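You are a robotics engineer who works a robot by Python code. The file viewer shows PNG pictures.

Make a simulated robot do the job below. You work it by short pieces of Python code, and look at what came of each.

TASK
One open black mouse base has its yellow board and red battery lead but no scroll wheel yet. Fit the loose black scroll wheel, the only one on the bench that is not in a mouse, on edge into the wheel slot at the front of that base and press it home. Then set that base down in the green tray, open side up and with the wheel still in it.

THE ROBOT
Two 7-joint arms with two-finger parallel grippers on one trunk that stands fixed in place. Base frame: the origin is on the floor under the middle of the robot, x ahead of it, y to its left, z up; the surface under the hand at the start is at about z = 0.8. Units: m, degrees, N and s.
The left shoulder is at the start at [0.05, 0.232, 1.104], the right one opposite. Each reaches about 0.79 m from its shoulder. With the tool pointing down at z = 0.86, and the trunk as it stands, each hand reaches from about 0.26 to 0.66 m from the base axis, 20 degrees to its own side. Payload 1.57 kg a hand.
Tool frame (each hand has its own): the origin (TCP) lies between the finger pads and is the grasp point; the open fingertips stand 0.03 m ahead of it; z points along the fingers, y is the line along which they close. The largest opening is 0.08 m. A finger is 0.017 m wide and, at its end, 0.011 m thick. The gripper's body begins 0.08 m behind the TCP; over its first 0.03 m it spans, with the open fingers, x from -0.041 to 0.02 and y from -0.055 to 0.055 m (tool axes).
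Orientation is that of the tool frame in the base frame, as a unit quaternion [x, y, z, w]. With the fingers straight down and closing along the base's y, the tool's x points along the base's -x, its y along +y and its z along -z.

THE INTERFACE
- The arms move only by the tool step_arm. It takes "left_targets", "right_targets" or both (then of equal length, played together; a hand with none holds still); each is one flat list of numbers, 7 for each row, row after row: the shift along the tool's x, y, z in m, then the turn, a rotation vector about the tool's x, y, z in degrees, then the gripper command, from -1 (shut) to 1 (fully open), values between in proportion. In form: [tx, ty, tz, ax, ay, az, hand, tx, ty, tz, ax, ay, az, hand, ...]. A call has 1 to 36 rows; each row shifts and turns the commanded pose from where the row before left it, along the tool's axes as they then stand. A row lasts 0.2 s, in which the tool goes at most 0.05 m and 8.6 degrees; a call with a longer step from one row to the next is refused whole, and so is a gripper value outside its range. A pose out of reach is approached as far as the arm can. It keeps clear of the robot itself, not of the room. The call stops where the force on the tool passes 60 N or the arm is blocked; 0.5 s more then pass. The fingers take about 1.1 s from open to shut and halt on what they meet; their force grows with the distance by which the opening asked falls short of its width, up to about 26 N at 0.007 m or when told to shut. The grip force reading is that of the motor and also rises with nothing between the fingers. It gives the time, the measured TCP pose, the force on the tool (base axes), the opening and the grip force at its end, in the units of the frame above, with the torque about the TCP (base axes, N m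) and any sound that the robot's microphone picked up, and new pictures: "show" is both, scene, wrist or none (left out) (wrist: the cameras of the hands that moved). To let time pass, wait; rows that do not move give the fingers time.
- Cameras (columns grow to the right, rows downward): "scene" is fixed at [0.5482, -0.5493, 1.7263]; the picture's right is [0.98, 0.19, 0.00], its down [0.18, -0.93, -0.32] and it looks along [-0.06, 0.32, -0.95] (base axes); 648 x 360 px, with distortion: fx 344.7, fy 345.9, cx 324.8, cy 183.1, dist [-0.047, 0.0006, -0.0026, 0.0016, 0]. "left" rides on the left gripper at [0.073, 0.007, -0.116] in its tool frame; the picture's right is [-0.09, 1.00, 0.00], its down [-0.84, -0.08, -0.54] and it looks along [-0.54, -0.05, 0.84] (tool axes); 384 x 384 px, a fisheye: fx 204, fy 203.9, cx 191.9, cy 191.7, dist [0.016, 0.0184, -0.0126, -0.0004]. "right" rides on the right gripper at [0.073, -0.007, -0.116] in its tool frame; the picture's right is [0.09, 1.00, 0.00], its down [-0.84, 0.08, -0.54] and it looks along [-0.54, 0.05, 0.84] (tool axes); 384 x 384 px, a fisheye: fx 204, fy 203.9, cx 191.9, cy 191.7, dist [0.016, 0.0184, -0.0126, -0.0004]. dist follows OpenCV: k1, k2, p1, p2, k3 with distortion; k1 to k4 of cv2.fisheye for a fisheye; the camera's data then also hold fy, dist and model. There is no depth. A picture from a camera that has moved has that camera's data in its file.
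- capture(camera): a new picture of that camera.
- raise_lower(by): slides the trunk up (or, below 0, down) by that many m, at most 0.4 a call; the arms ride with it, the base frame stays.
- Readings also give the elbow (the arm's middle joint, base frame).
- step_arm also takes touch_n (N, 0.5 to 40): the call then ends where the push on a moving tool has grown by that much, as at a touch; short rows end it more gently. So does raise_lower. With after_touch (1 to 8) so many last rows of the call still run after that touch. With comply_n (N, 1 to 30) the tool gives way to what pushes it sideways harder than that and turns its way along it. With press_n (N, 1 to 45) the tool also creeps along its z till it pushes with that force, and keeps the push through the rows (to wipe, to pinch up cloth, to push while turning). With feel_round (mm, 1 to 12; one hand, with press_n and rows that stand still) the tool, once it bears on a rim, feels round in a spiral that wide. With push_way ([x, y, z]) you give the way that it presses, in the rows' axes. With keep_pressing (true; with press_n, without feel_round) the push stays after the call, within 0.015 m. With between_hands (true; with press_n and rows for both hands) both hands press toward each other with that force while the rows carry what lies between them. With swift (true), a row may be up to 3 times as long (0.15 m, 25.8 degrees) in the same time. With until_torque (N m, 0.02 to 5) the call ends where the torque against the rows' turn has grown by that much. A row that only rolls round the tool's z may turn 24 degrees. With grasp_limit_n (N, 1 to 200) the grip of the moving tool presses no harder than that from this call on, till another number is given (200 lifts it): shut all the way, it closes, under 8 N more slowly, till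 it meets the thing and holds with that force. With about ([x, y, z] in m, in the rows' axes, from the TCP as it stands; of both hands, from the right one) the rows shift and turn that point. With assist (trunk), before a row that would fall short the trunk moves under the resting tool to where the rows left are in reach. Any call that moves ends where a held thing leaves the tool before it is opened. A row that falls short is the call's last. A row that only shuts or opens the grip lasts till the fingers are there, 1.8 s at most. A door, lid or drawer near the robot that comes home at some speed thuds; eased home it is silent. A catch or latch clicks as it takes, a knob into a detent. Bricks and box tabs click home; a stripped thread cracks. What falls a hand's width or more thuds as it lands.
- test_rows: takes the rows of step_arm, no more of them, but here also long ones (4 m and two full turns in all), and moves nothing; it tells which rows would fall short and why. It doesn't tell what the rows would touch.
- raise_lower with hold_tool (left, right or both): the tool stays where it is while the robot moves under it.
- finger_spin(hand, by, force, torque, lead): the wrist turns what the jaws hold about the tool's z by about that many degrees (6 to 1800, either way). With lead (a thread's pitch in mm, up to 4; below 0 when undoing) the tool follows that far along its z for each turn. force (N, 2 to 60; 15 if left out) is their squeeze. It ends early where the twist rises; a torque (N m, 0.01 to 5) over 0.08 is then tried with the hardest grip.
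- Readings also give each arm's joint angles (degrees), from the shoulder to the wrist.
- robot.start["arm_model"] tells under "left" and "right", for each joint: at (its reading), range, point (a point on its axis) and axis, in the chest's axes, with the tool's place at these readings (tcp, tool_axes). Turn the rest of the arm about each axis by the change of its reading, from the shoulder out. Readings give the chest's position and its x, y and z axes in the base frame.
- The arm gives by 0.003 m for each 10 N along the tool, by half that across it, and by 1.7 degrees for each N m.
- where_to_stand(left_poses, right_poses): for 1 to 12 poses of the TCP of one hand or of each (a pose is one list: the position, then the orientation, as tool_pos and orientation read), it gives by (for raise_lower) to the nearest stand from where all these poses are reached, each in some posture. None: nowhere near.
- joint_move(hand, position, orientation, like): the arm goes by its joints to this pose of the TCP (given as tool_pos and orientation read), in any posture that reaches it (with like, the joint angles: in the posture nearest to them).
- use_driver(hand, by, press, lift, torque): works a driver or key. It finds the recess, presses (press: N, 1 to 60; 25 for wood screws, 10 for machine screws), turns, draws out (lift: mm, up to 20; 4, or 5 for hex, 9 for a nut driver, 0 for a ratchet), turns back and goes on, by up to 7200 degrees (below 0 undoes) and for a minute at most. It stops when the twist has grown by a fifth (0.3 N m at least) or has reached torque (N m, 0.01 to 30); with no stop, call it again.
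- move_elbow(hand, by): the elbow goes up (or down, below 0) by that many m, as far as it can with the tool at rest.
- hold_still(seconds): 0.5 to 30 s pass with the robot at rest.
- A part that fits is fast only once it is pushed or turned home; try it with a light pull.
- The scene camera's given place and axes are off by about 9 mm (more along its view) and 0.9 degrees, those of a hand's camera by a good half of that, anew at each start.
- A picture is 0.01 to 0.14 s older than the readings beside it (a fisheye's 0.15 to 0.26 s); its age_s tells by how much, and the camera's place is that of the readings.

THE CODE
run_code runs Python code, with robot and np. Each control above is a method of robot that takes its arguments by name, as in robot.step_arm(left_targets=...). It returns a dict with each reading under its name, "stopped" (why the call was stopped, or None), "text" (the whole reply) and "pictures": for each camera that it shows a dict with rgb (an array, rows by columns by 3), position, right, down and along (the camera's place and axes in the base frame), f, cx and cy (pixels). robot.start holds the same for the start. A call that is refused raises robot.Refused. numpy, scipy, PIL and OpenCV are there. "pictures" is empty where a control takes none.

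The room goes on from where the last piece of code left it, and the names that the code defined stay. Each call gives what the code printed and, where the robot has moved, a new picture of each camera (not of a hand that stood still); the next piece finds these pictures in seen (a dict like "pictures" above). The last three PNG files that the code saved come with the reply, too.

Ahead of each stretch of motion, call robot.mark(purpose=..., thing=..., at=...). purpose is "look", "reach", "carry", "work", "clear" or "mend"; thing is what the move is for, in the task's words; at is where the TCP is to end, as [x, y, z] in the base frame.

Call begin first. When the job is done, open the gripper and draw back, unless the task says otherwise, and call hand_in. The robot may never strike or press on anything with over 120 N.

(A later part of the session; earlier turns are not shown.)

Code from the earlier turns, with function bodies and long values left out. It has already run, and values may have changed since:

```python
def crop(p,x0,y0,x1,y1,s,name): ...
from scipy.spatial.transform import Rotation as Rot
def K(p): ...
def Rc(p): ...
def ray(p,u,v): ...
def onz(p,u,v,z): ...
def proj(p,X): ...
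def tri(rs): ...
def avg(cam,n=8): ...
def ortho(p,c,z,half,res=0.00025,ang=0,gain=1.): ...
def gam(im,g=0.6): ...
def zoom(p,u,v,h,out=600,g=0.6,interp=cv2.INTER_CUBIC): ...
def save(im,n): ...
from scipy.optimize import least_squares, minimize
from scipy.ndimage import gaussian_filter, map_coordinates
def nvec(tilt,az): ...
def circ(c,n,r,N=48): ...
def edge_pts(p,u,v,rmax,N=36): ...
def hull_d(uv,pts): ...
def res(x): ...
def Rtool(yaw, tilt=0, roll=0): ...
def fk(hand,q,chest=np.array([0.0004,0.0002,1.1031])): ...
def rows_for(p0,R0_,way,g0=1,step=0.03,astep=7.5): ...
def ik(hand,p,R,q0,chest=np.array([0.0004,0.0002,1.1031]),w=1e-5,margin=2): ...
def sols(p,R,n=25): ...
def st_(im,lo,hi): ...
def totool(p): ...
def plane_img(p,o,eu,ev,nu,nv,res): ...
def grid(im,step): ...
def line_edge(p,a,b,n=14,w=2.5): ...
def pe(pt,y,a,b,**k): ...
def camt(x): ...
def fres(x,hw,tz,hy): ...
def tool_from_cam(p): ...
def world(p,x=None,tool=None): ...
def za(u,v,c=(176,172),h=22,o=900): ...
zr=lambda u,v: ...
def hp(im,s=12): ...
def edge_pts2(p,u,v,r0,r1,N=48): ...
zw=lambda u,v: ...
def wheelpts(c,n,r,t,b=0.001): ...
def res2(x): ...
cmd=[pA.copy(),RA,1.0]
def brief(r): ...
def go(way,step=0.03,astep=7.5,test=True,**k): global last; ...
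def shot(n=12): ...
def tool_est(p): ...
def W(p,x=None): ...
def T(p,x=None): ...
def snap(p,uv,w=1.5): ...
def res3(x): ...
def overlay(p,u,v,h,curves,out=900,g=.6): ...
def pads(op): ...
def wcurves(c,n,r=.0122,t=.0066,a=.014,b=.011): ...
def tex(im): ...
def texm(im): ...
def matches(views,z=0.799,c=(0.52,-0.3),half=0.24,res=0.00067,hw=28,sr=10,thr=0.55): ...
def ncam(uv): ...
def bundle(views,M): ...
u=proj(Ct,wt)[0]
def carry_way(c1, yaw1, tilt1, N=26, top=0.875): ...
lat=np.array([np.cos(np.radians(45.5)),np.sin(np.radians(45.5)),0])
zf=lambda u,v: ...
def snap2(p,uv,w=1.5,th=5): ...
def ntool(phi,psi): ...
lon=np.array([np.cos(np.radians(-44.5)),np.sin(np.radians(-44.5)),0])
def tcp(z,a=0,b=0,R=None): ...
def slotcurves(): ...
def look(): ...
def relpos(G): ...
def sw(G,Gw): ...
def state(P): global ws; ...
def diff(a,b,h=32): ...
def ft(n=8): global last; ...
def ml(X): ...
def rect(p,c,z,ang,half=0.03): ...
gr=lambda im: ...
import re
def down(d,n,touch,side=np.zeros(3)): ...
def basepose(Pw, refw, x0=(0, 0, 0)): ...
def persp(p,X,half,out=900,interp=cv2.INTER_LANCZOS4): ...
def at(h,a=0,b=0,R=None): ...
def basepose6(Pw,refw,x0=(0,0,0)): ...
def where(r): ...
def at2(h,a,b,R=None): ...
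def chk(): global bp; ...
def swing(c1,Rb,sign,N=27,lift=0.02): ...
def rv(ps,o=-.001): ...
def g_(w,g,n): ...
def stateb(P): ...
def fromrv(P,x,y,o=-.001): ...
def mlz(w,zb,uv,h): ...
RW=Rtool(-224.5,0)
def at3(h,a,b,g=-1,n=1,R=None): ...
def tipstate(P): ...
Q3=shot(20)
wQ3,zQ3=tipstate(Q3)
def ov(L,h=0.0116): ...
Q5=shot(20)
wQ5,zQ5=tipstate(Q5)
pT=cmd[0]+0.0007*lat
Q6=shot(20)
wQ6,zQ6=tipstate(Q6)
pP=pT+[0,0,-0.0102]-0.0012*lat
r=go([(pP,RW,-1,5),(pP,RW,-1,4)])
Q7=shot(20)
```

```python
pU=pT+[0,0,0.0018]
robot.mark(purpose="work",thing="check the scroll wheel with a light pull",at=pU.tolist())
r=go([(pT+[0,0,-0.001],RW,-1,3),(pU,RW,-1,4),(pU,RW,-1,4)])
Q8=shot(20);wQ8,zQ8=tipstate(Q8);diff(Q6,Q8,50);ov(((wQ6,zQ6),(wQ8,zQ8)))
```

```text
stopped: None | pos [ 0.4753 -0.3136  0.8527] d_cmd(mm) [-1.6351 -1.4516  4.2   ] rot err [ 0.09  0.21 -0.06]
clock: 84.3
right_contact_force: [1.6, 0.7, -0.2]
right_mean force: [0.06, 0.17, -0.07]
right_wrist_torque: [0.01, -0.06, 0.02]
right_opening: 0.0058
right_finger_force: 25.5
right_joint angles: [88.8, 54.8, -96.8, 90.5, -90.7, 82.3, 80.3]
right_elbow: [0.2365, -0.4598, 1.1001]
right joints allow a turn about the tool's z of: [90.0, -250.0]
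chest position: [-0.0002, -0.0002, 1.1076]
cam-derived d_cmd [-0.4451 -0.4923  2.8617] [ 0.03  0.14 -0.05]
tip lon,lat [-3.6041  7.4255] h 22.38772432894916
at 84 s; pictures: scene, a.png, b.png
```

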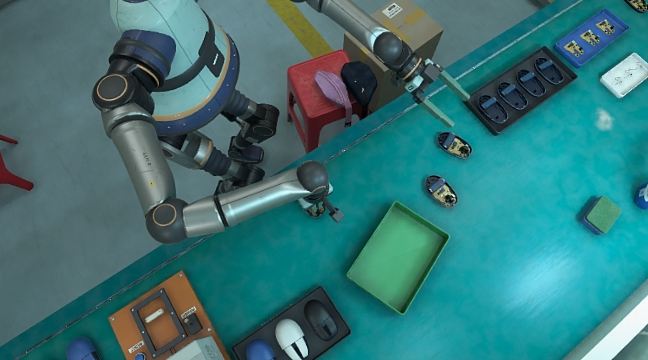

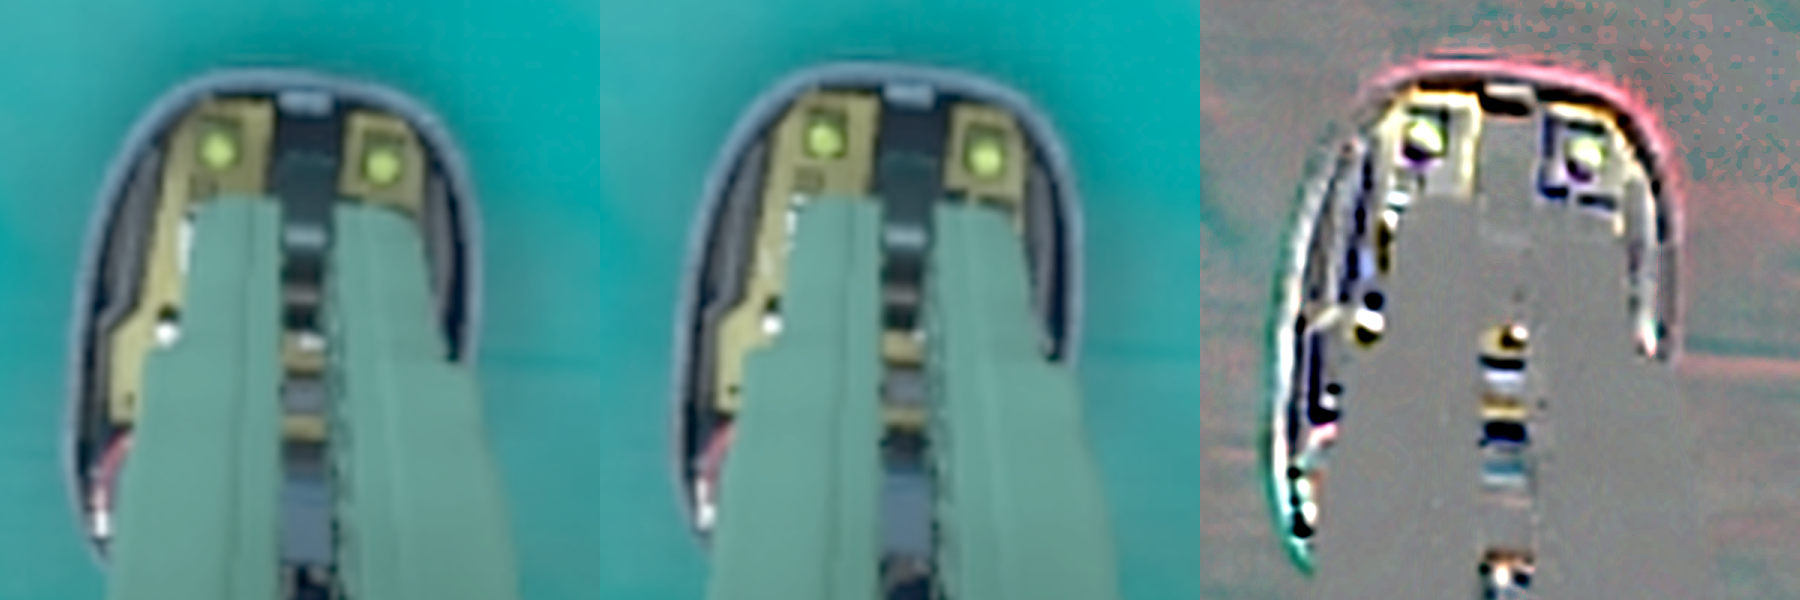

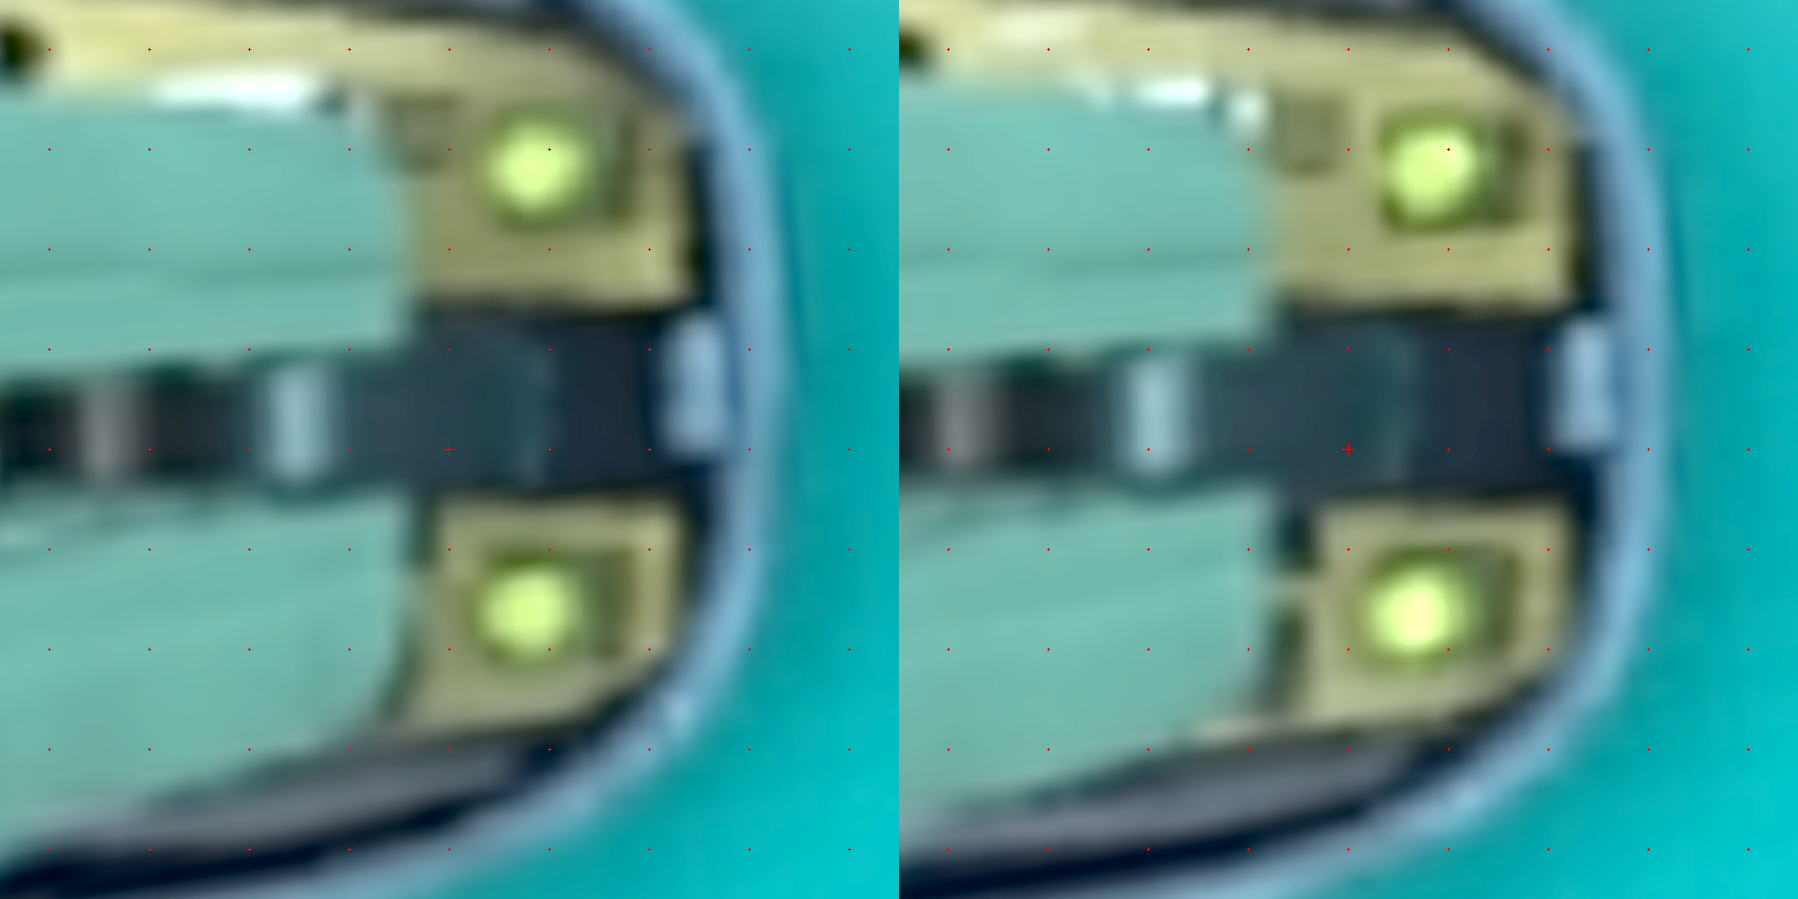

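```python
pT2=pT+0.0007*lat
robot.mark(purpose="mend",thing="press the scroll wheel home",at=pT2.tolist())
r=go([(pT+[0,0,0.010],RW,-1,2),(pT+[0,0,0.002],RW,-1,3),(pT2+[0,0,0.0012],RW,-1,2),(pT2+[0,0,-0.0015],RW,-1,4),(pT2+[0,0,-0.0055]-0.0012*lat,RW,-1,4),(pT2+[0,0,-0.0055]-0.0012*lat,RW,-1,4)])
Q9=shot(20);wQ9,zQ9=tipstate(Q9);diff(Q6,Q9,50);ov(((wQ6,zQ6),(wQ9,zQ9)))
```

```text
stopped: None | pos [ 0.4768 -0.3117  0.8492] d_cmd(mm) [0.2154 0.805  8.    ] rot err [ 0.04  0.11 -0.06]
clock: 88.2
right_contact_force: [-1.4, 0.4, 12.1]
right_mean force: [-0.92, 0.06, 11.36]
right_wrist_torque: [0.0, 0.09, 0.0]
right_opening: 0.0058
right_finger_force: 26.6
right_joint angles: [88.2, 54.6, -96.6, 90.1, -90.9, 81.9, 80.1]
right_elbow: [0.2379, -0.4617, 1.0989]
right joints allow a turn about the tool's z of: [90.0, -250.0]
chest position: [-0.0005, 0.0006, 1.1081]
heard: snap
cam-derived d_cmd [ 1.5415 -0.228   7.4323] [ 0.04 -0.1  -0.23]
tip lon,lat [-2.983  8.525] h 19.954693787662222
at 89 s; pictures: scene, a.png, b.png
```

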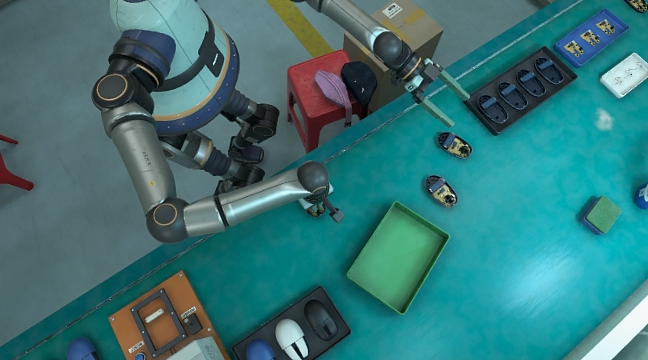

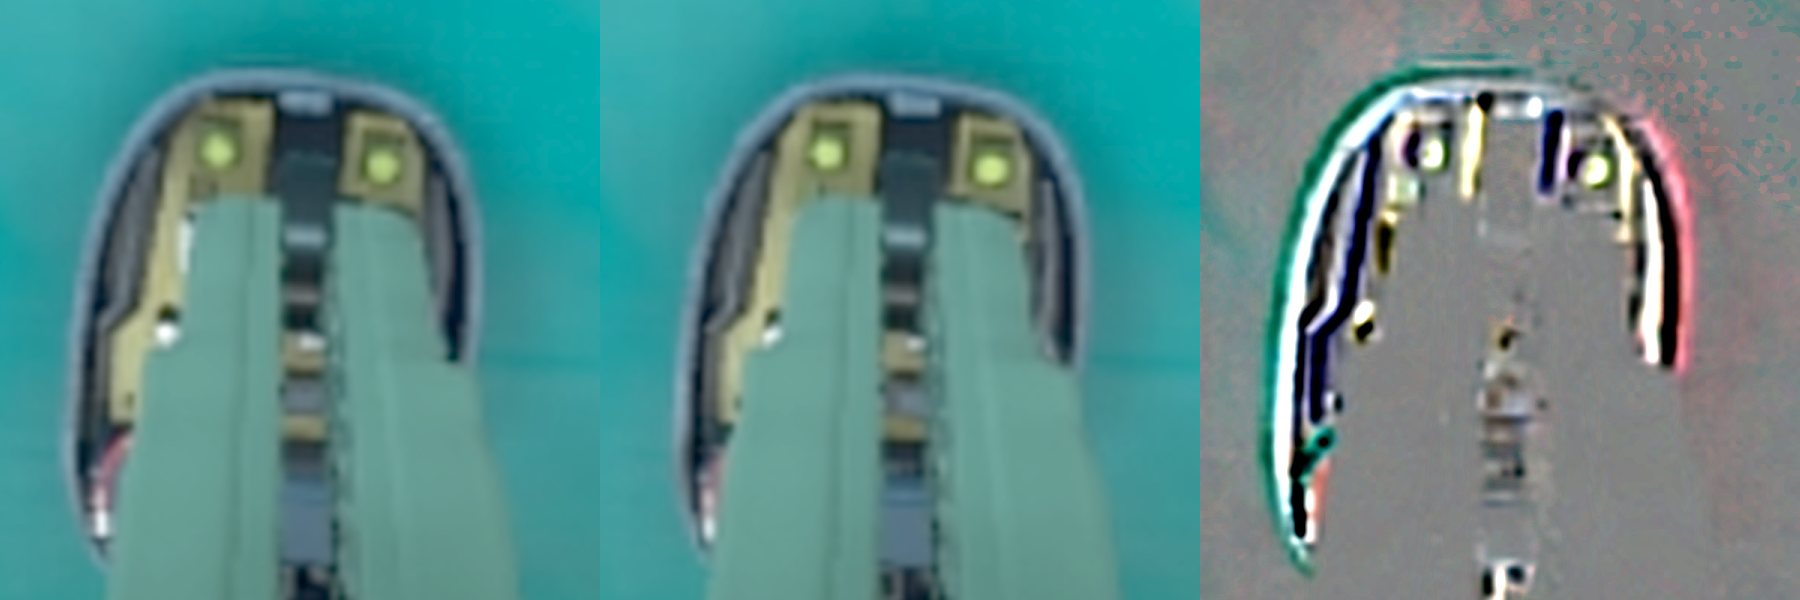

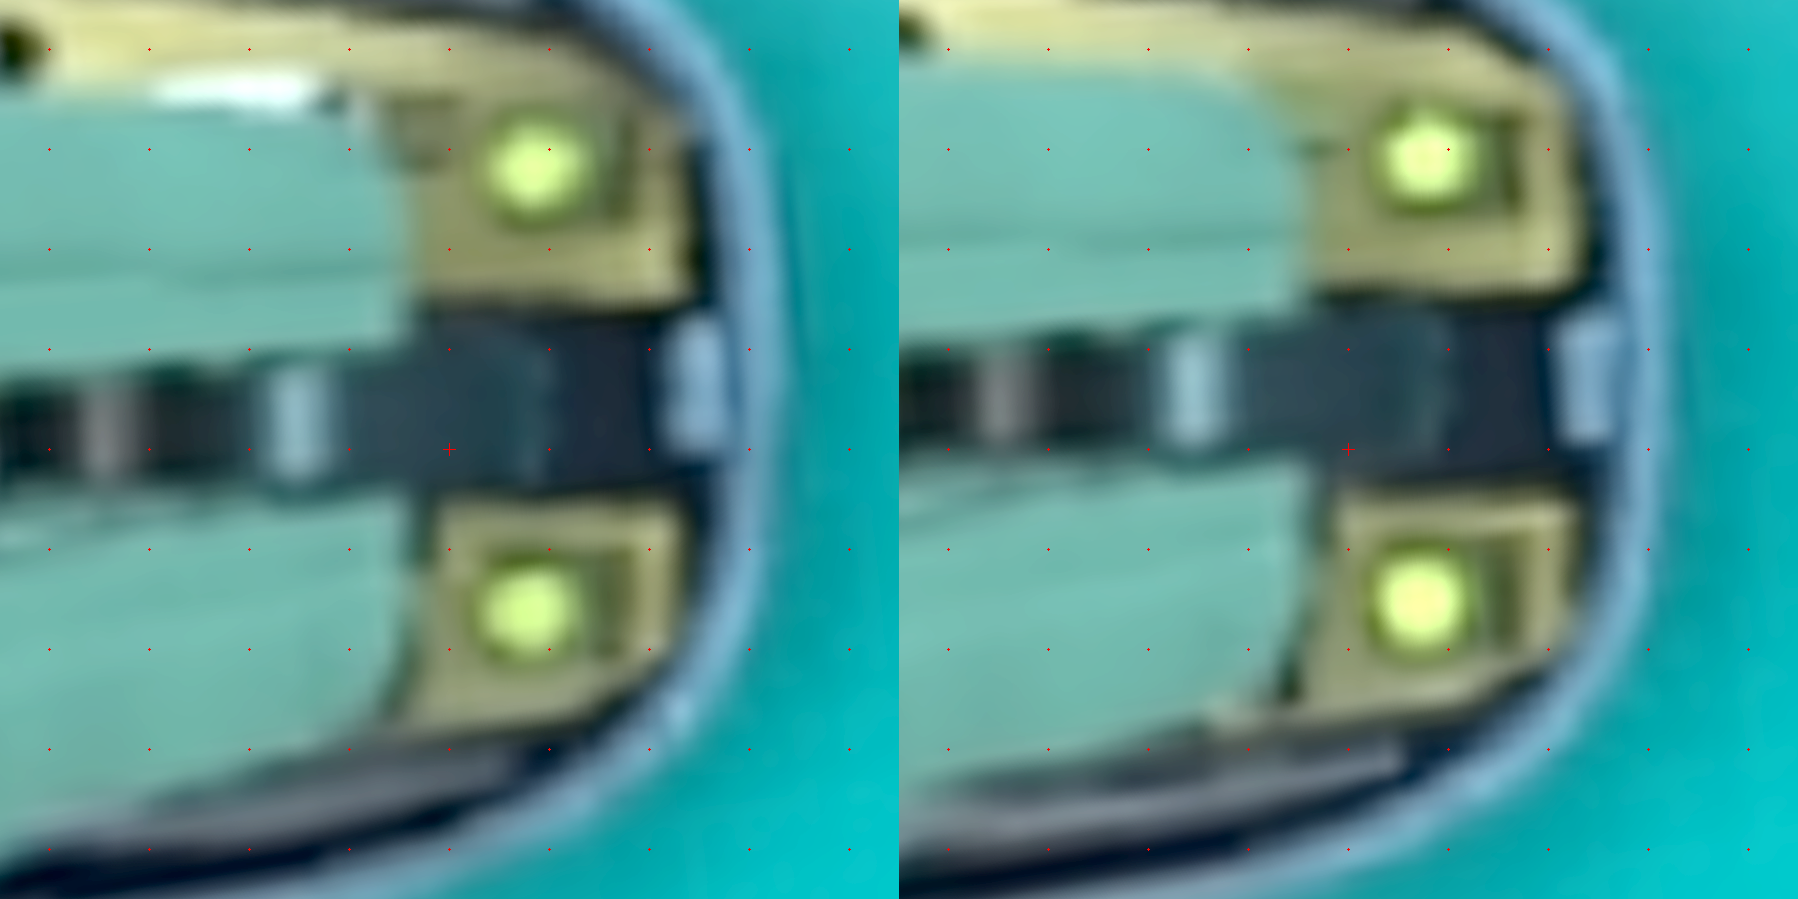

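```python
pF=pT2+0.0005*lat+0.0005*lon
robot.mark(purpose="work",thing="check the scroll wheel with a light pull",at=(pF+[0,0,0.0013]).tolist())
r=go([(pF+[0,0,-0.0008],RW,-1,3),(pF+[0,0,0.0013],RW,-1,4),(pF+[0,0,0.0013],RW,-1,3)])
Q10=shot(20);wQ10,zQ10=tipstate(Q10);diff(Q9,Q10,50)
```

```text
stopped: None | pos [ 0.4777 -0.312   0.8506] d_cmd(mm) [-0.4328 -0.357   2.6   ] rot err [ 0.09  0.21 -0.06]
clock: 90.6
right_contact_force: [0.4, 0.1, -1.9]
right_mean force: [0.03, 0.21, -0.32]
right_wrist_torque: [0.0, 0.03, 0.03]
right_opening: 0.0058
right_finger_force: 26.2
right_joint angles: [88.4, 54.5, -96.5, 90.0, -90.8, 82.3, 80.1]
right_elbow: [0.2355, -0.4612, 1.0978]
right joints allow a turn about the tool's z of: [90.0, -250.0]
chest position: [-0.0006, -0.0011, 1.1073]
cam-derived d_cmd [-0.0631 -1.3929  1.7642] [ 0.04  0.14 -0.13]
tip lon,lat [-2.5409  8.7944] h 21.039381555507475
at 91 s; pictures: scene, a.png
```

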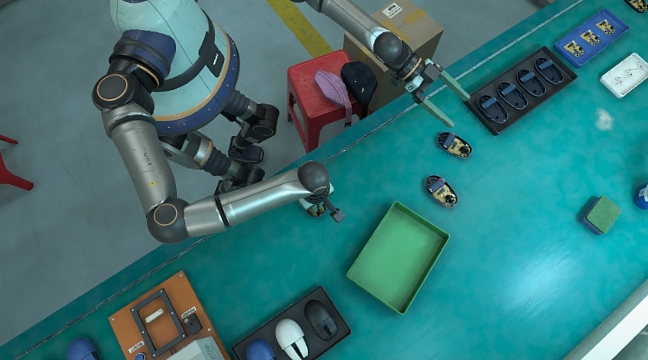

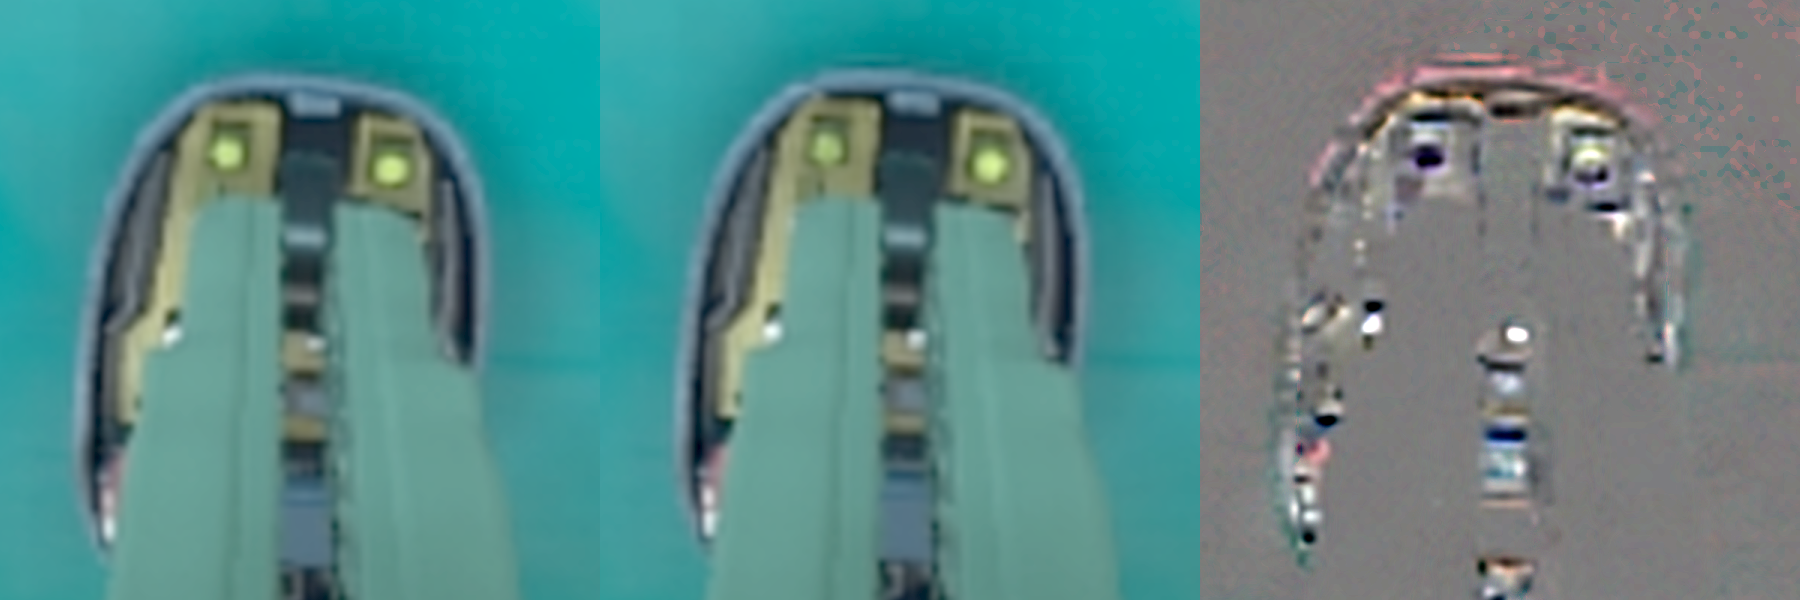

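```python
r=go([(pF+[0,0,0.0038],RW,-1,4),(pF+[0,0,0.0038],RW,-1,4)])
Q11=shot(20);wQ11,zQ11=tipstate(Q11);diff(Q10,Q11,50)
```

```text
stopped: None | pos [ 0.4777 -0.3126  0.8532] d_cmd(mm) [-0.4328 -0.957   2.7   ] rot err [ 0.09  0.21 -0.06]
clock: 92.3
right_contact_force: [0.0, -0.4, -0.5]
right_mean force: [-0.17, -0.07, 0.01]
right_wrist_torque: [0.02, -0.01, 0.0]
right_opening: 0.0058
right_finger_force: 26.4
right_joint angles: [88.6, 54.6, -96.4, 90.0, -90.7, 82.6, 80.1]
right_elbow: [0.2397, -0.4606, 1.0999]
right joints allow a turn about the tool's z of: [90.0, -250.0]
chest position: [-0.0006, -0.0011, 1.1073]
cam-derived d_cmd [ 0.1063 -1.3056  0.6249] [ 0.05  0.08 -0.08]
tip lon,lat [-2.5205  8.7987] h 23.20795843425128
at 92 s; pictures: scene, a.png
```

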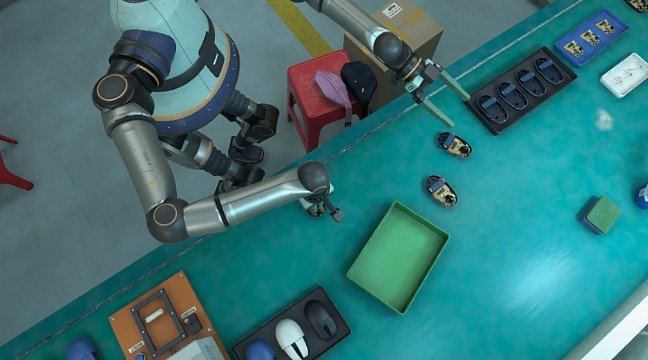

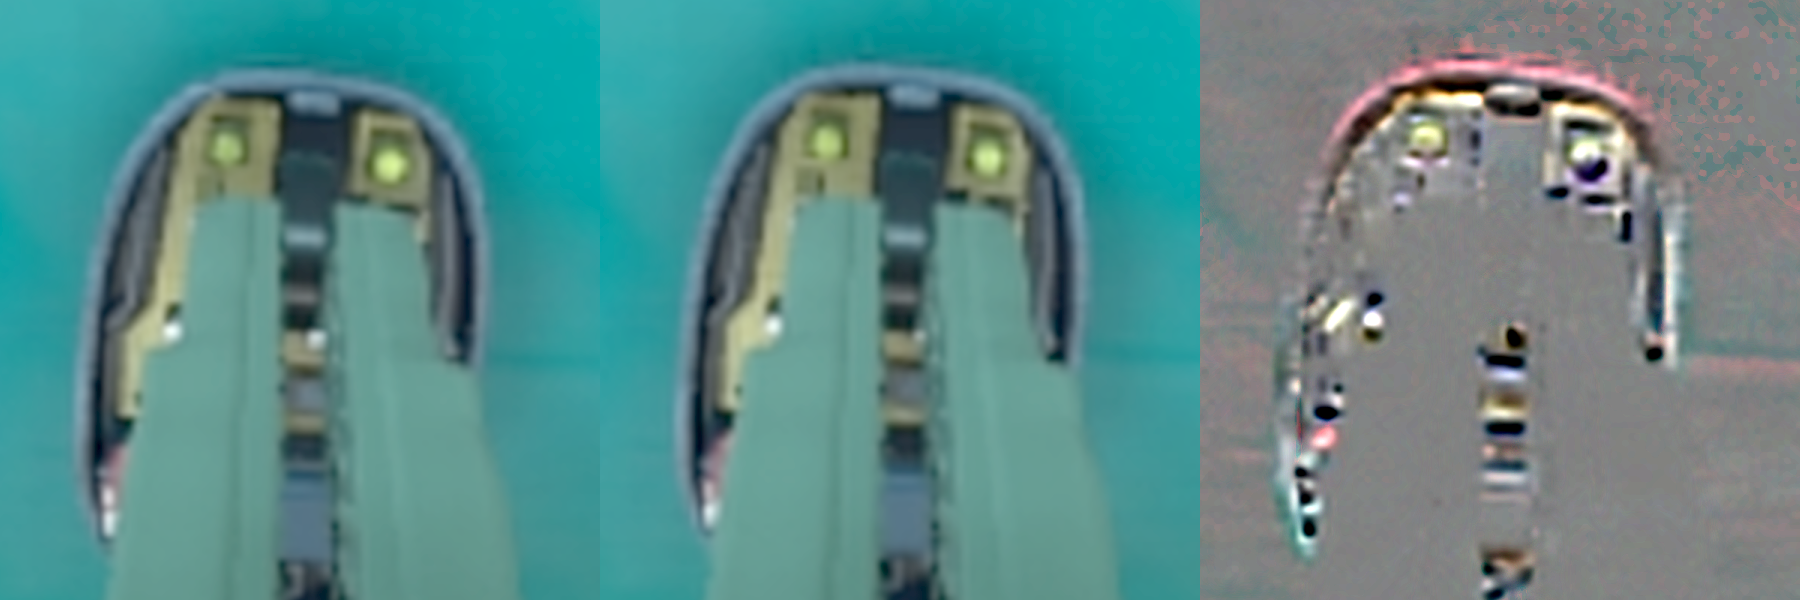

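```python
def shift(a,b,u0,v0,hu,hv):
    ga,gb=[gaussian_filter(p['rgb'].astype(float)@[.299,.587,.114],.7) for p in(a,b)]
    U,V=np.meshgrid(np.arange(-hu,hu+.1,.5)+u0,np.arange(-hv,hv+.1,.5)+v0);ref=map_coordinates(ga,[V,U],order=3)
    r=least_squares(lambda x:(map_coordinates(gb,[V+x[1],U+x[0]],order=3)*x[2]+x[3]-ref).ravel(),[0.01,0.01,1,0]);return r.x[:2].round(2)
px=lambda x,y: za(x,y,u,50,600)
F_={'front notch':(315,95,7,4,9),'sw enc':(228,150,5,5,11),'sw post':(390,165,5,5,11),'cap':(165,328,4,4,9),'board rear':(125,415,3,4,6),'battery':(303,450,2,6,14),'tab':(105,520,2,4,22),'wheel hl':(306,237,2,3,25),'wheel hl2':(304,293,2,2,25),'wheel front':(310,158,2,2,14)}
for nm,a,b,wa,wb in(('9-10',Q9,Q10,wQ9,wQ10),('10-11',Q10,Q11,wQ10,wQ11),('6-8',Q6,Q8,wQ6,wQ8)):
    print(nm)
    for k,v in F_.items():
        q=np.array(px(*v[:2]));print('  ',k,shift(a,b,*q,v[2],v[3]),'if left on the bench',(proj(wb,onz(wa,*q,zQ9+v[4]/1000))[0]-q).round(2))
print(zQ9,zQ10,zQ11)
S3=avg('scene',12);save(np.hstack([zoom(S3,318,206,22,900),zoom(Q11,*u,40,900)]),'b.png')
```

```text
9-10
   front notch [-0.04 -0.54] if left on the bench [ 0.18 -0.04]
   sw enc [-0.1  -0.87] if left on the bench [ 0.3  -0.09]
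   sw post [-0.07 -0.65] if left on the bench [ 0.09 -0.15]
   cap [ 0.13 -0.76] if left on the bench [ 0.36 -0.31]
   board rear [ 0.09 -0.73] if left on the bench [ 0.38 -0.4 ]
   battery [-0.15 -1.02] if left on the bench [ 0.21 -0.5 ]
   tab [ 0.  -1.1] if left on the bench [ 0.46 -0.51]
   wheel hl [0.   0.01] if left on the bench [ 0.26 -0.21]
   wheel hl2 [0.   0.01] if left on the bench [ 0.26 -0.29]
   wheel front [ 0.15 -0.01] if left on the bench [ 0.21 -0.11]
10-11
   front notch [-0.07 -1.06] if left on the bench [-0.04 -0.93]
   sw enc [-0.02 -0.73] if left on the bench [ 0.12 -1.03]
   sw post [-0.31 -1.1 ] if left on the bench [-0.18 -1.05]
   cap [-0.06 -0.78] if left on the bench [ 0.21 -1.24]
   board rear [ 0.26 -1.23] if left on the bench [ 0.24 -1.28]
   battery [-0.03 -1.03] if left on the bench [-0.01 -1.37]
   tab [ 0.22 -1.29] if left on the bench [ 0.27 -1.48]
   wheel hl [-0.03 -0.01] if left on the bench [-0.03 -1.27]
   wheel hl2 [0. 0.] if left on the bench [-0.03 -1.34]
   wheel front [ 0.15 -0.11] if left on the bench [-0.03 -1.07]
6-8
   front notch [ 0.73 -1.2 ] if left on the bench [ 0.72 -1.81]
   sw enc [ 0.79 -1.68] if left on the bench [ 0.85 -1.93]
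   sw post [ 0.63 -1.15] if left on the bench [ 0.57 -1.89]
   cap [ 0.86 -1.32] if left on the bench [ 0.82 -2.06]
   board rear [ 0.74 -1.71] if left on the bench [ 0.78 -2.06]
   battery [ 0.35 -1.63] if left on the bench [ 0.57 -2.13]
   tab [ 0.67 -1.62] if left on the bench [ 0.79 -2.26]
   wheel hl [0.03 0.03] if left on the bench [ 0.74 -2.17]
   wheel hl2 [-0.24  0.02] if left on the bench [ 0.71 -2.22]
   wheel front [-0.12 -0.22] if left on the bench [ 0.72 -1.94]
0.7987429243131003 0.7989310396112053 0.7988853816668117
at 92 s; pictures: b.png
```

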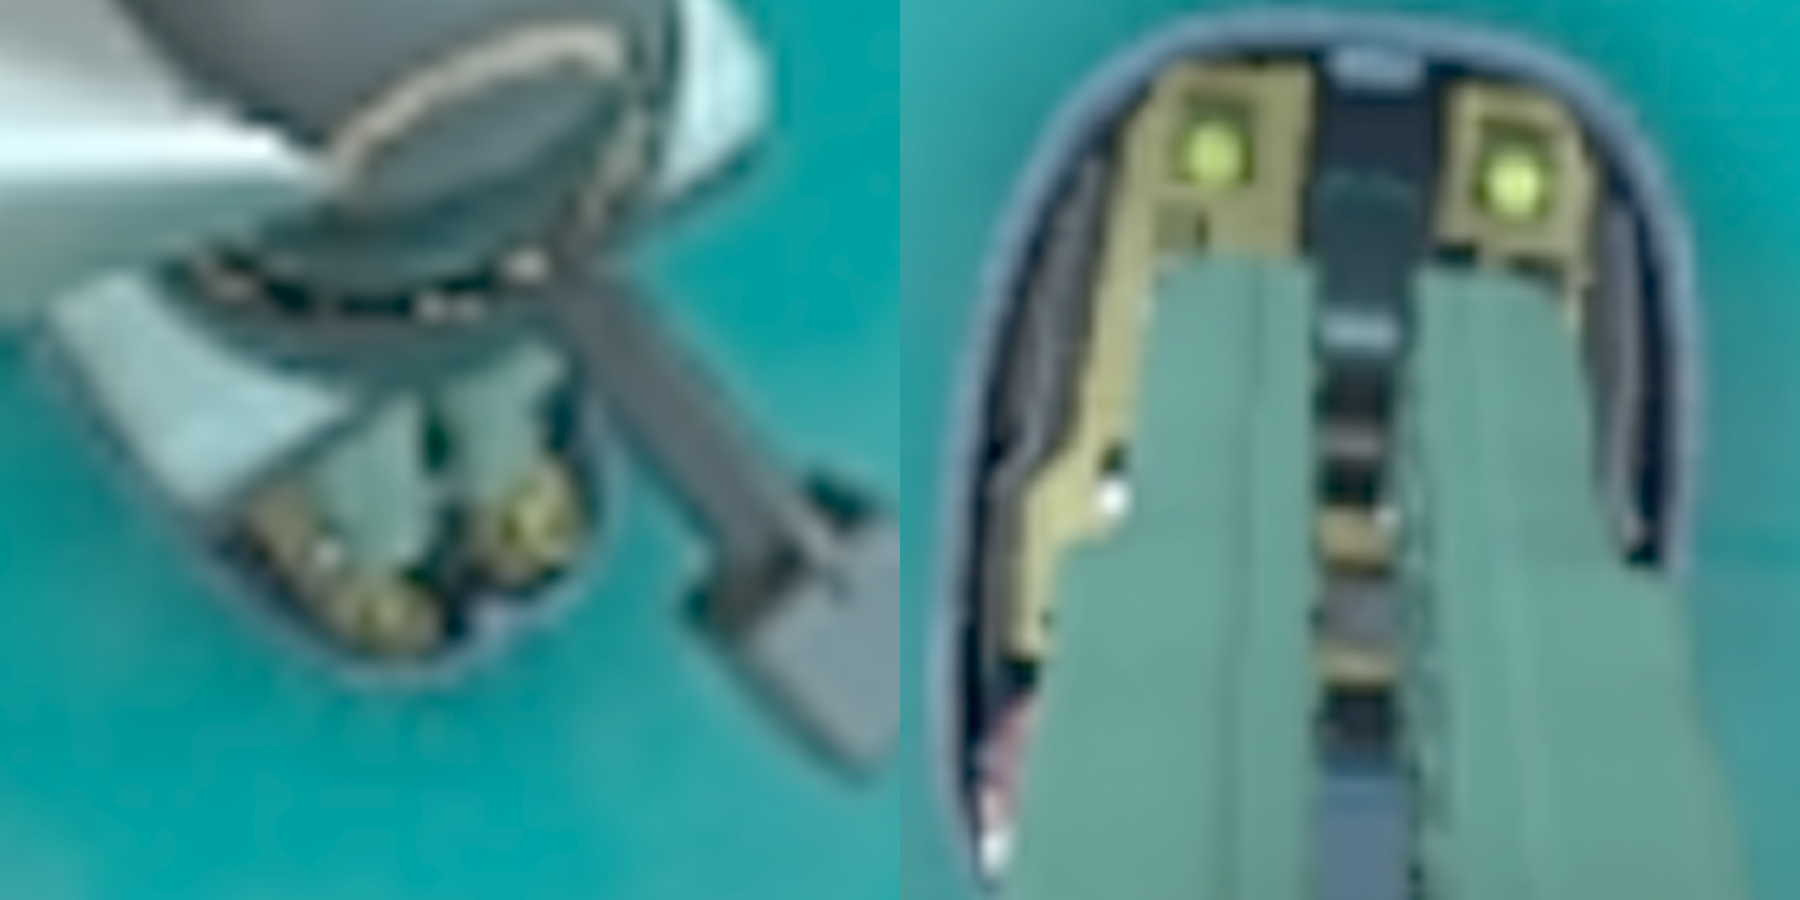

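```python
pG_=pF.copy()   # free pose: tip about 19.6 mm over the bench
robot.mark(purpose="mend",thing="press the scroll wheel home",at=pG_.tolist())
r=go([(pG_+[0,0,0.011]-0.0007*lat,RW,-1,2),(pG_+[0,0,0.003]-0.0007*lat,RW,-1,3),(pG_+[0,0,0.0022]+0.0001*lat,RW,-1,2),(pG_+[0,0,0.0006]+0.0001*lat,RW,-1,3),(pG_+[0,0,0.0006]+0.0001*lat,RW,-1,3)])
def rel(P,ref=None):
    ref=Q9 if ref is None else ref
    s=np.array([shift(ref,P,*px(*F_[k][:2]),F_[k][2],F_[k][3]) for k in('front notch','sw enc','sw post','cap','board rear','tab')]);print('base in picture vs snap pose: front',s[:3].mean(0).round(2),'rear',s[3:].mean(0).round(2),'wheel',shift(ref,P,*px(306,237),2,3))
U1=shot(20);wU1,zU1=tipstate(U1);rel(U1)
```

```text
stopped: None | pos [ 0.4774 -0.3123  0.8489] d_cmd(mm) [-0.8029 -0.7284  1.6   ] rot err [-0.02  0.26 -0.06]
clock: 95.0
right_contact_force: [0.4, 0.1, 2.5]
right_mean force: [0.2, -0.2, 1.48]
right_wrist_torque: [0.04, 0.02, -0.05]
right_opening: 0.0058
right_finger_force: 26.4
right_joint angles: [88.1, 54.5, -96.3, 89.8, -91.0, 82.3, 80.0]
right_elbow: [0.2391, -0.4606, 1.0973]
right joints allow a turn about the tool's z of: [90.0, -250.0]
chest position: [-0.0007, -0.001, 1.1073]
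cam-derived d_cmd [ 1.1224 -2.7769  2.3305] [ 0.01  0.22 -0.17]
tip lon,lat [-1.9996  8.4475] h 20.005308511143085
base in picture vs snap pose: front [-0.84  0.35] rear [-0.58  0.45] wheel [-0.03  0.02]
at 95 s; pictures: scene, right
```

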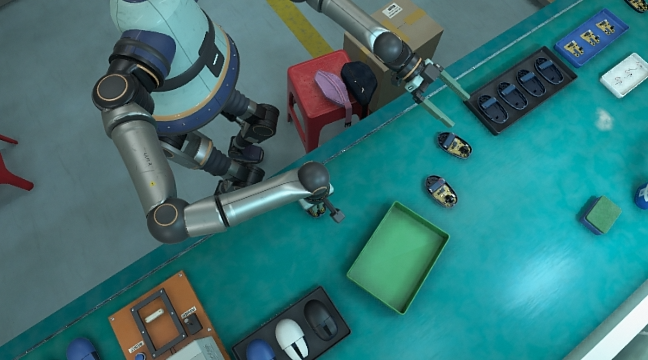

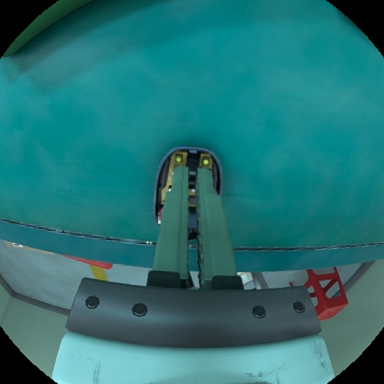

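```python
pH=pG_+0.0009*lat-0.0008*lon
r=go([(pG_+[0,0,0.0026]+0.0001*lat,RW,-1,2),(pH+[0,0,0.0026],RW,-1,2),(pH+[0,0,-0.0005],RW,-1,4),(pH+[0,0,-0.0005],RW,-1,3)])
U2=shot(20);wU2,zU2=tipstate(U2);rel(U2);rel(Q6);rel(Q3)
```

```text
stopped: None | pos [ 0.4776 -0.3116  0.8501] d_cmd(mm) [-0.593  -1.1597  3.9   ] rot err [-0.02  0.26 -0.06]
clock: 97.3
right_contact_force: [0.0, -0.8, 2.4]
right_mean force: [-0.34, -0.44, 1.74]
right_wrist_torque: [-0.07, 0.04, -0.01]
right_opening: 0.0058
right_finger_force: 26.5
right_joint angles: [88.0, 54.3, -96.3, 89.9, -91.0, 82.3, 80.2]
right_elbow: [0.237, -0.4617, 1.0979]
right joints allow a turn about the tool's z of: [90.0, -250.0]
chest position: [-0.0008, -0.001, 1.1073]
cam-derived d_cmd [-0.2202 -0.7209  2.1525] [ 0.01  0.14 -0.15]
tip lon,lat [-3.1546  9.7172] h 19.867650526950115
base in picture vs snap pose: front [-0.83 -0.76] rear [-0.01 -0.23] wheel [-0.01  0.02]
base in picture vs snap pose: front [-1.42 -0.48] rear [-1.27 -0.41] wheel [-0.02 -0.03]
base in picture vs snap pose: front [-3.54  0.25] rear [-1.27  0.07] wheel [-0.03 -0.02]
at 97 s; pictures: scene
```

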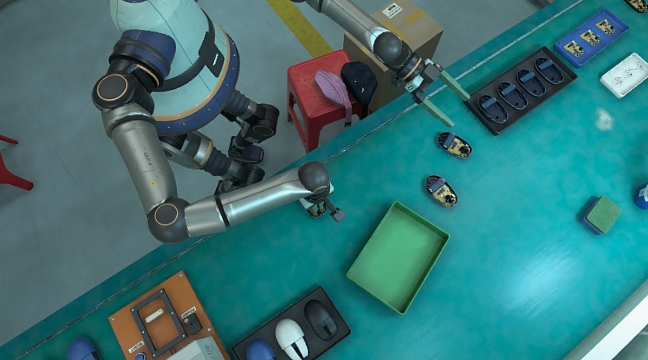

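```python
robot.mark(purpose="work",thing="press the scroll wheel home",at=pH.tolist())
r=go([(pH+[0,0,-0.0025]-0.0004*lat,RW,-1,2),(pH+[0,0,-0.0025]-0.0004*lat,RW,-1,3)])
U3=shot(20);wU3,zU3=tipstate(U3);rel(U3)
if 'heard' not in r:
    r=go([(pH+[0,0,-0.0052]-0.001*lat,RW,-1,3),(pH+[0,0,-0.0052]-0.001*lat,RW,-1,3)])
    U4=shot(20);wU4,zU4=tipstate(U4);rel(U4)
```

```text
stopped: None | pos [ 0.4777 -0.3115  0.8499] d_cmd(mm) [-0.2126 -0.7744  5.7   ] rot err [ 0.04  0.11 -0.06]
clock: 98.4
right_contact_force: [-2.0, -0.7, 10.6]
right_mean force: [-0.77, -0.64, 6.08]
right_wrist_torque: [0.02, 0.08, -0.02]
right_opening: 0.0058
right_finger_force: 25.9
right_joint angles: [88.0, 54.3, -96.2, 89.8, -91.1, 82.3, 80.2]
right_elbow: [0.237, -0.4617, 1.0979]
right joints allow a turn about the tool's z of: [90.0, -250.0]
chest position: [-0.001, -0.0009, 1.1073]
cam-derived d_cmd [ 0.1561 -0.3561  3.937 ] [ 0.05  0.1  -0.16]
tip lon,lat [-3.1063  9.8491] h 19.737144221862764
base in picture vs snap pose: front [-0.84 -0.75] rear [ 0.01 -0.21] wheel [-0.01  0.01]
stopped: None | pos [ 0.4776 -0.3114  0.8499] d_cmd(mm) [ 0.1079 -0.2464  8.4   ] rot err [ 0.    0.   -0.06]
clock: 99.7
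right_contact_force: [-1.1, 1.0, 10.6]
right_mean force: [-0.27, 0.54, 11.43]
right_wrist_torque: [-0.04, 0.09, -0.02]
right_opening: 0.0058
right_finger_force: 26.1
right_joint angles: [87.9, 54.5, -96.1, 89.9, -91.1, 82.1, 80.1]
right_elbow: [0.236, -0.4603, 1.0979]
right joints allow a turn about the tool's z of: [90.0, -250.0]
chest position: [0.0, 0.0005, 1.1072]
cam-derived d_cmd [ 1.5047 -0.9161  6.8808] [ 0.1  -0.1  -0.07]
tip lon,lat [-2.9632  9.7774] h 19.958923105390454
base in picture vs snap pose: front [-0.76 -0.82] rear [ 0.05 -0.17] wheel [-0.03  0.01]
at 100 s; pictures: scene
```

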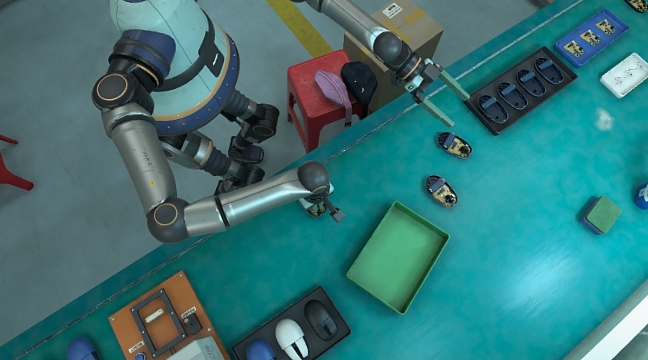

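```python
def relimg(P,h=0.0083+0.03):
    return plane_img(T(P),[-0.012,0,h],[1,0,0],[0,1,0],800,700,.0001)
def relfit(P,ref):
    pts=[]
    for b in np.arange(8,25,.4):
        for a in np.arange(-22,22,.4):
            if abs(a)>4.5 or b>13: pts.append((b,a,8))
    for b in np.arange(-45,8,.5):
        for a in np.arange(19+max(0,-b-15)*.2,34,.5): pts.append((b,a,8))
    for b in np.arange(-15,8,.5):
        for a in np.arange(-30,-21,.5): pts.append((b,a,8))
    pts=np.array(pts)/1000
    def X(x):
        q=Rot.from_euler('z',x[2],degrees=True).apply(pts)+np.array([x[0],x[1],x[3]])/1000;return np.c_[q[:,0],-q[:,1],0.03+0.02-q[:,2]]
    def im(p): 
        g=np.log(gaussian_filter(p['rgb'].astype(float)@[.299,.587,.114],.8)+15);return g-gaussian_filter(g,3)
    ia,ib=im(ref),im(P);Tp=T(P);smp=lambda I,X_: map_coordinates(I,proj(Tp,X_).T[::-1],order=3)
    rf=smp(ia,X(np.zeros(4)))
    best=min((least_squares(lambda x:smp(ib,X(x))-rf,[.01,a0_,.01,.01],loss='soft_l1',f_scale=.1) for a0_ in(.01,2.)),key=lambda r:r.cost)
    return -best.x
for nm,p in(('Q3',Q3),('Q5',Q5),('Q6',Q6),('Q7',Q7),('Q8',Q8),('Q10',Q10),('Q11',Q11),('U1',U1),('U2',U2),('U4',U4)):
    print(nm,'wheel vs snap pose lon,lat,yaw,z',relfit(p,Q9).round(2))
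save(np.hstack([grid(st_(gam(plane_img(T(p),[0.004,0,0.044],[0,1,0],[-1,0,0],600,700,.00007),.7),0,200),71) for p in(Q9,Q11,U4)]),'b.png')
c=robot.capture(camera='right');print(c['text'],c.keys())
```

```text
Q3 wheel vs snap pose lon,lat,yaw,z [ 0.68 -2.86  0.18  0.32]
Q5 wheel vs snap pose lon,lat,yaw,z [-0.4  -1.32  0.58  0.04]
Q6 wheel vs snap pose lon,lat,yaw,z [-0.35 -1.26  0.38 -0.04]
Q7 wheel vs snap pose lon,lat,yaw,z [-0.3  -1.1   0.36 -0.1 ]
Q8 wheel vs snap pose lon,lat,yaw,z [-0.5  -0.69  0.48  2.47]
Q10 wheel vs snap pose lon,lat,yaw,z [-0.11 -0.07 -0.13  0.91]
Q11 wheel vs snap pose lon,lat,yaw,z [-0.15 -0.15 -0.04  3.1 ]
U1 wheel vs snap pose lon,lat,yaw,z [ 0.5  -0.62 -0.12  0.21]
U2 wheel vs snap pose lon,lat,yaw,z [-0.58 -0.52 -0.81 -0.17]
U4 wheel vs snap pose lon,lat,yaw,z [-0.68 -0.43 -0.89 -0.4 ]
taken dict_keys(['stopped', 'text', 'taken', 'pictures'])
at 100 s; pictures: b.png
```

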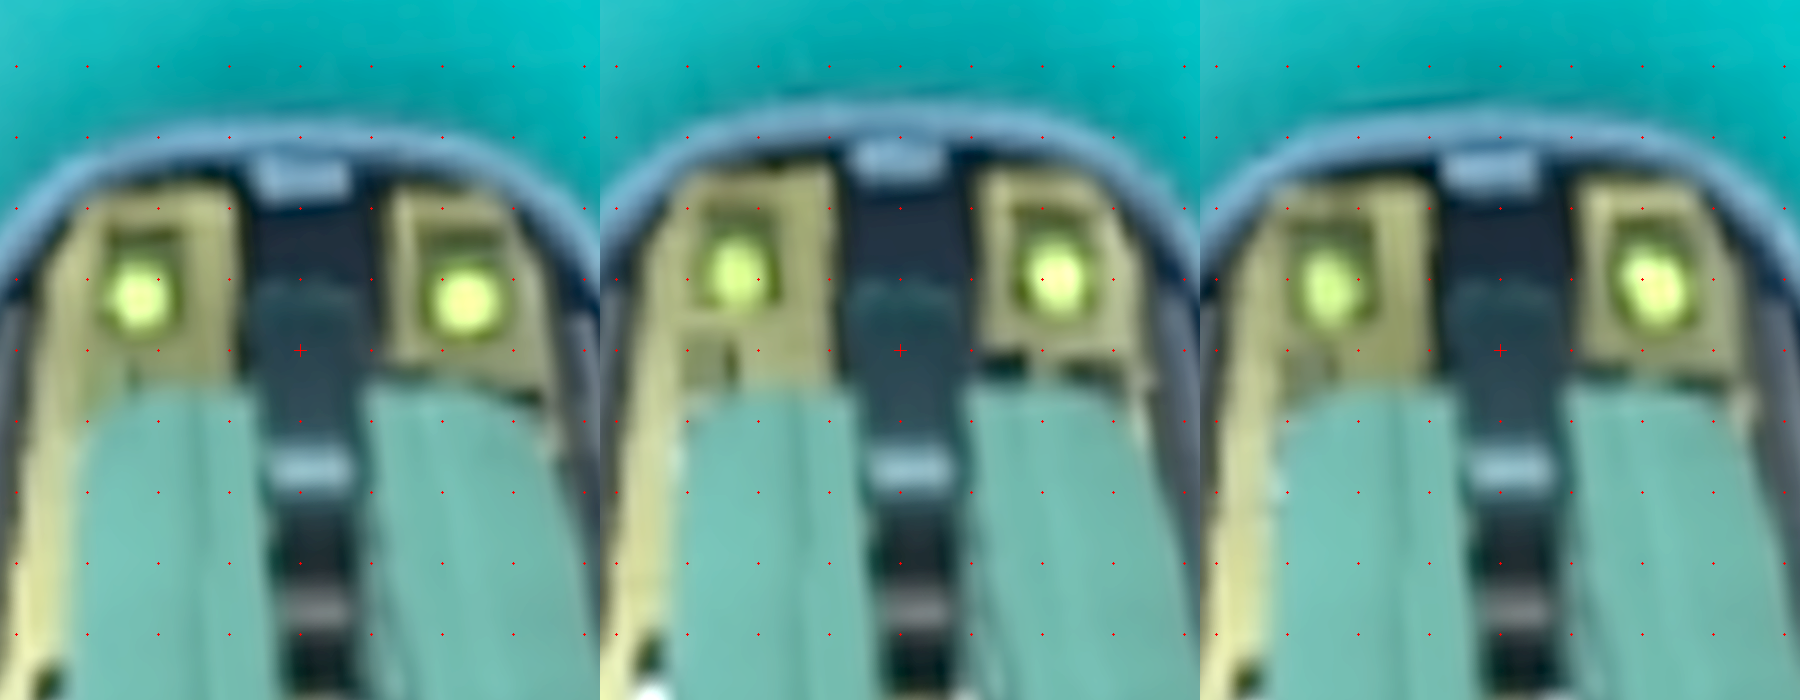

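```python
def avg(cam,n=8):
    ps=[]
    for i in range(n):
        c=robot.capture(camera=cam);ps.append(c['pictures'][cam])
        if c['text']!='taken': print('capture says:',c['text'])
    p=dict(ps[-1]); p['rgb']=np.mean([q['rgb'].astype(float) for q in ps],0).round().astype(np.uint8); return p
pI=pH+0.0009*lat+0.0005*lon
robot.mark(purpose="mend",thing="press the scroll wheel home",at=pI.tolist())
r=go([(pH+[0,0,0.001],RW,-1,2),(pH+[0,0,0.012]-0.0002*lat,RW,-1,2),(pH+[0,0,0.0055]-0.0002*lat+0.0005*lon,RW,-1,2),(pH+[0,0,0.0035]+0.0005*lon,RW,-1,2),(pI+[0,0,0.0033],RW,-1,2),(pI+[0,0,0.0033],RW,-1,2)])
V1=shot(20);wV1,zV1=tipstate(V1);print(relfit(V1,Q9).round(2))
```

```text
stopped: None | pos [ 0.4798 -0.3116  0.8516] d_cmd(mm) [ 0.6196 -1.4512  1.6   ] rot err [ 0.04  0.11 -0.06]
clock: 102.2
right_contact_force: [-0.1, 0.3, -0.3]
right_mean force: [0.11, 0.2, 0.24]
right_wrist_torque: [0.05, -0.02, 0.03]
right_opening: 0.0058
right_finger_force: 26.2
right_joint angles: [88.1, 54.2, -95.8, 89.7, -91.0, 82.8, 80.1]
right_elbow: [0.2399, -0.4581, 1.1]
right joints allow a turn about the tool's z of: [90.0, -250.0]
chest position: [-0.0006, -0.0008, 1.1076]
cam-derived d_cmd [ 0.7357 -1.5656  0.0193] [-0.04  0.16 -0.11]
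tip lon,lat [-2.3307 10.6347] h 22.545468663709016
[ 0.28 -0.11 -1.05  2.42]
at 102 s; pictures: scene
```

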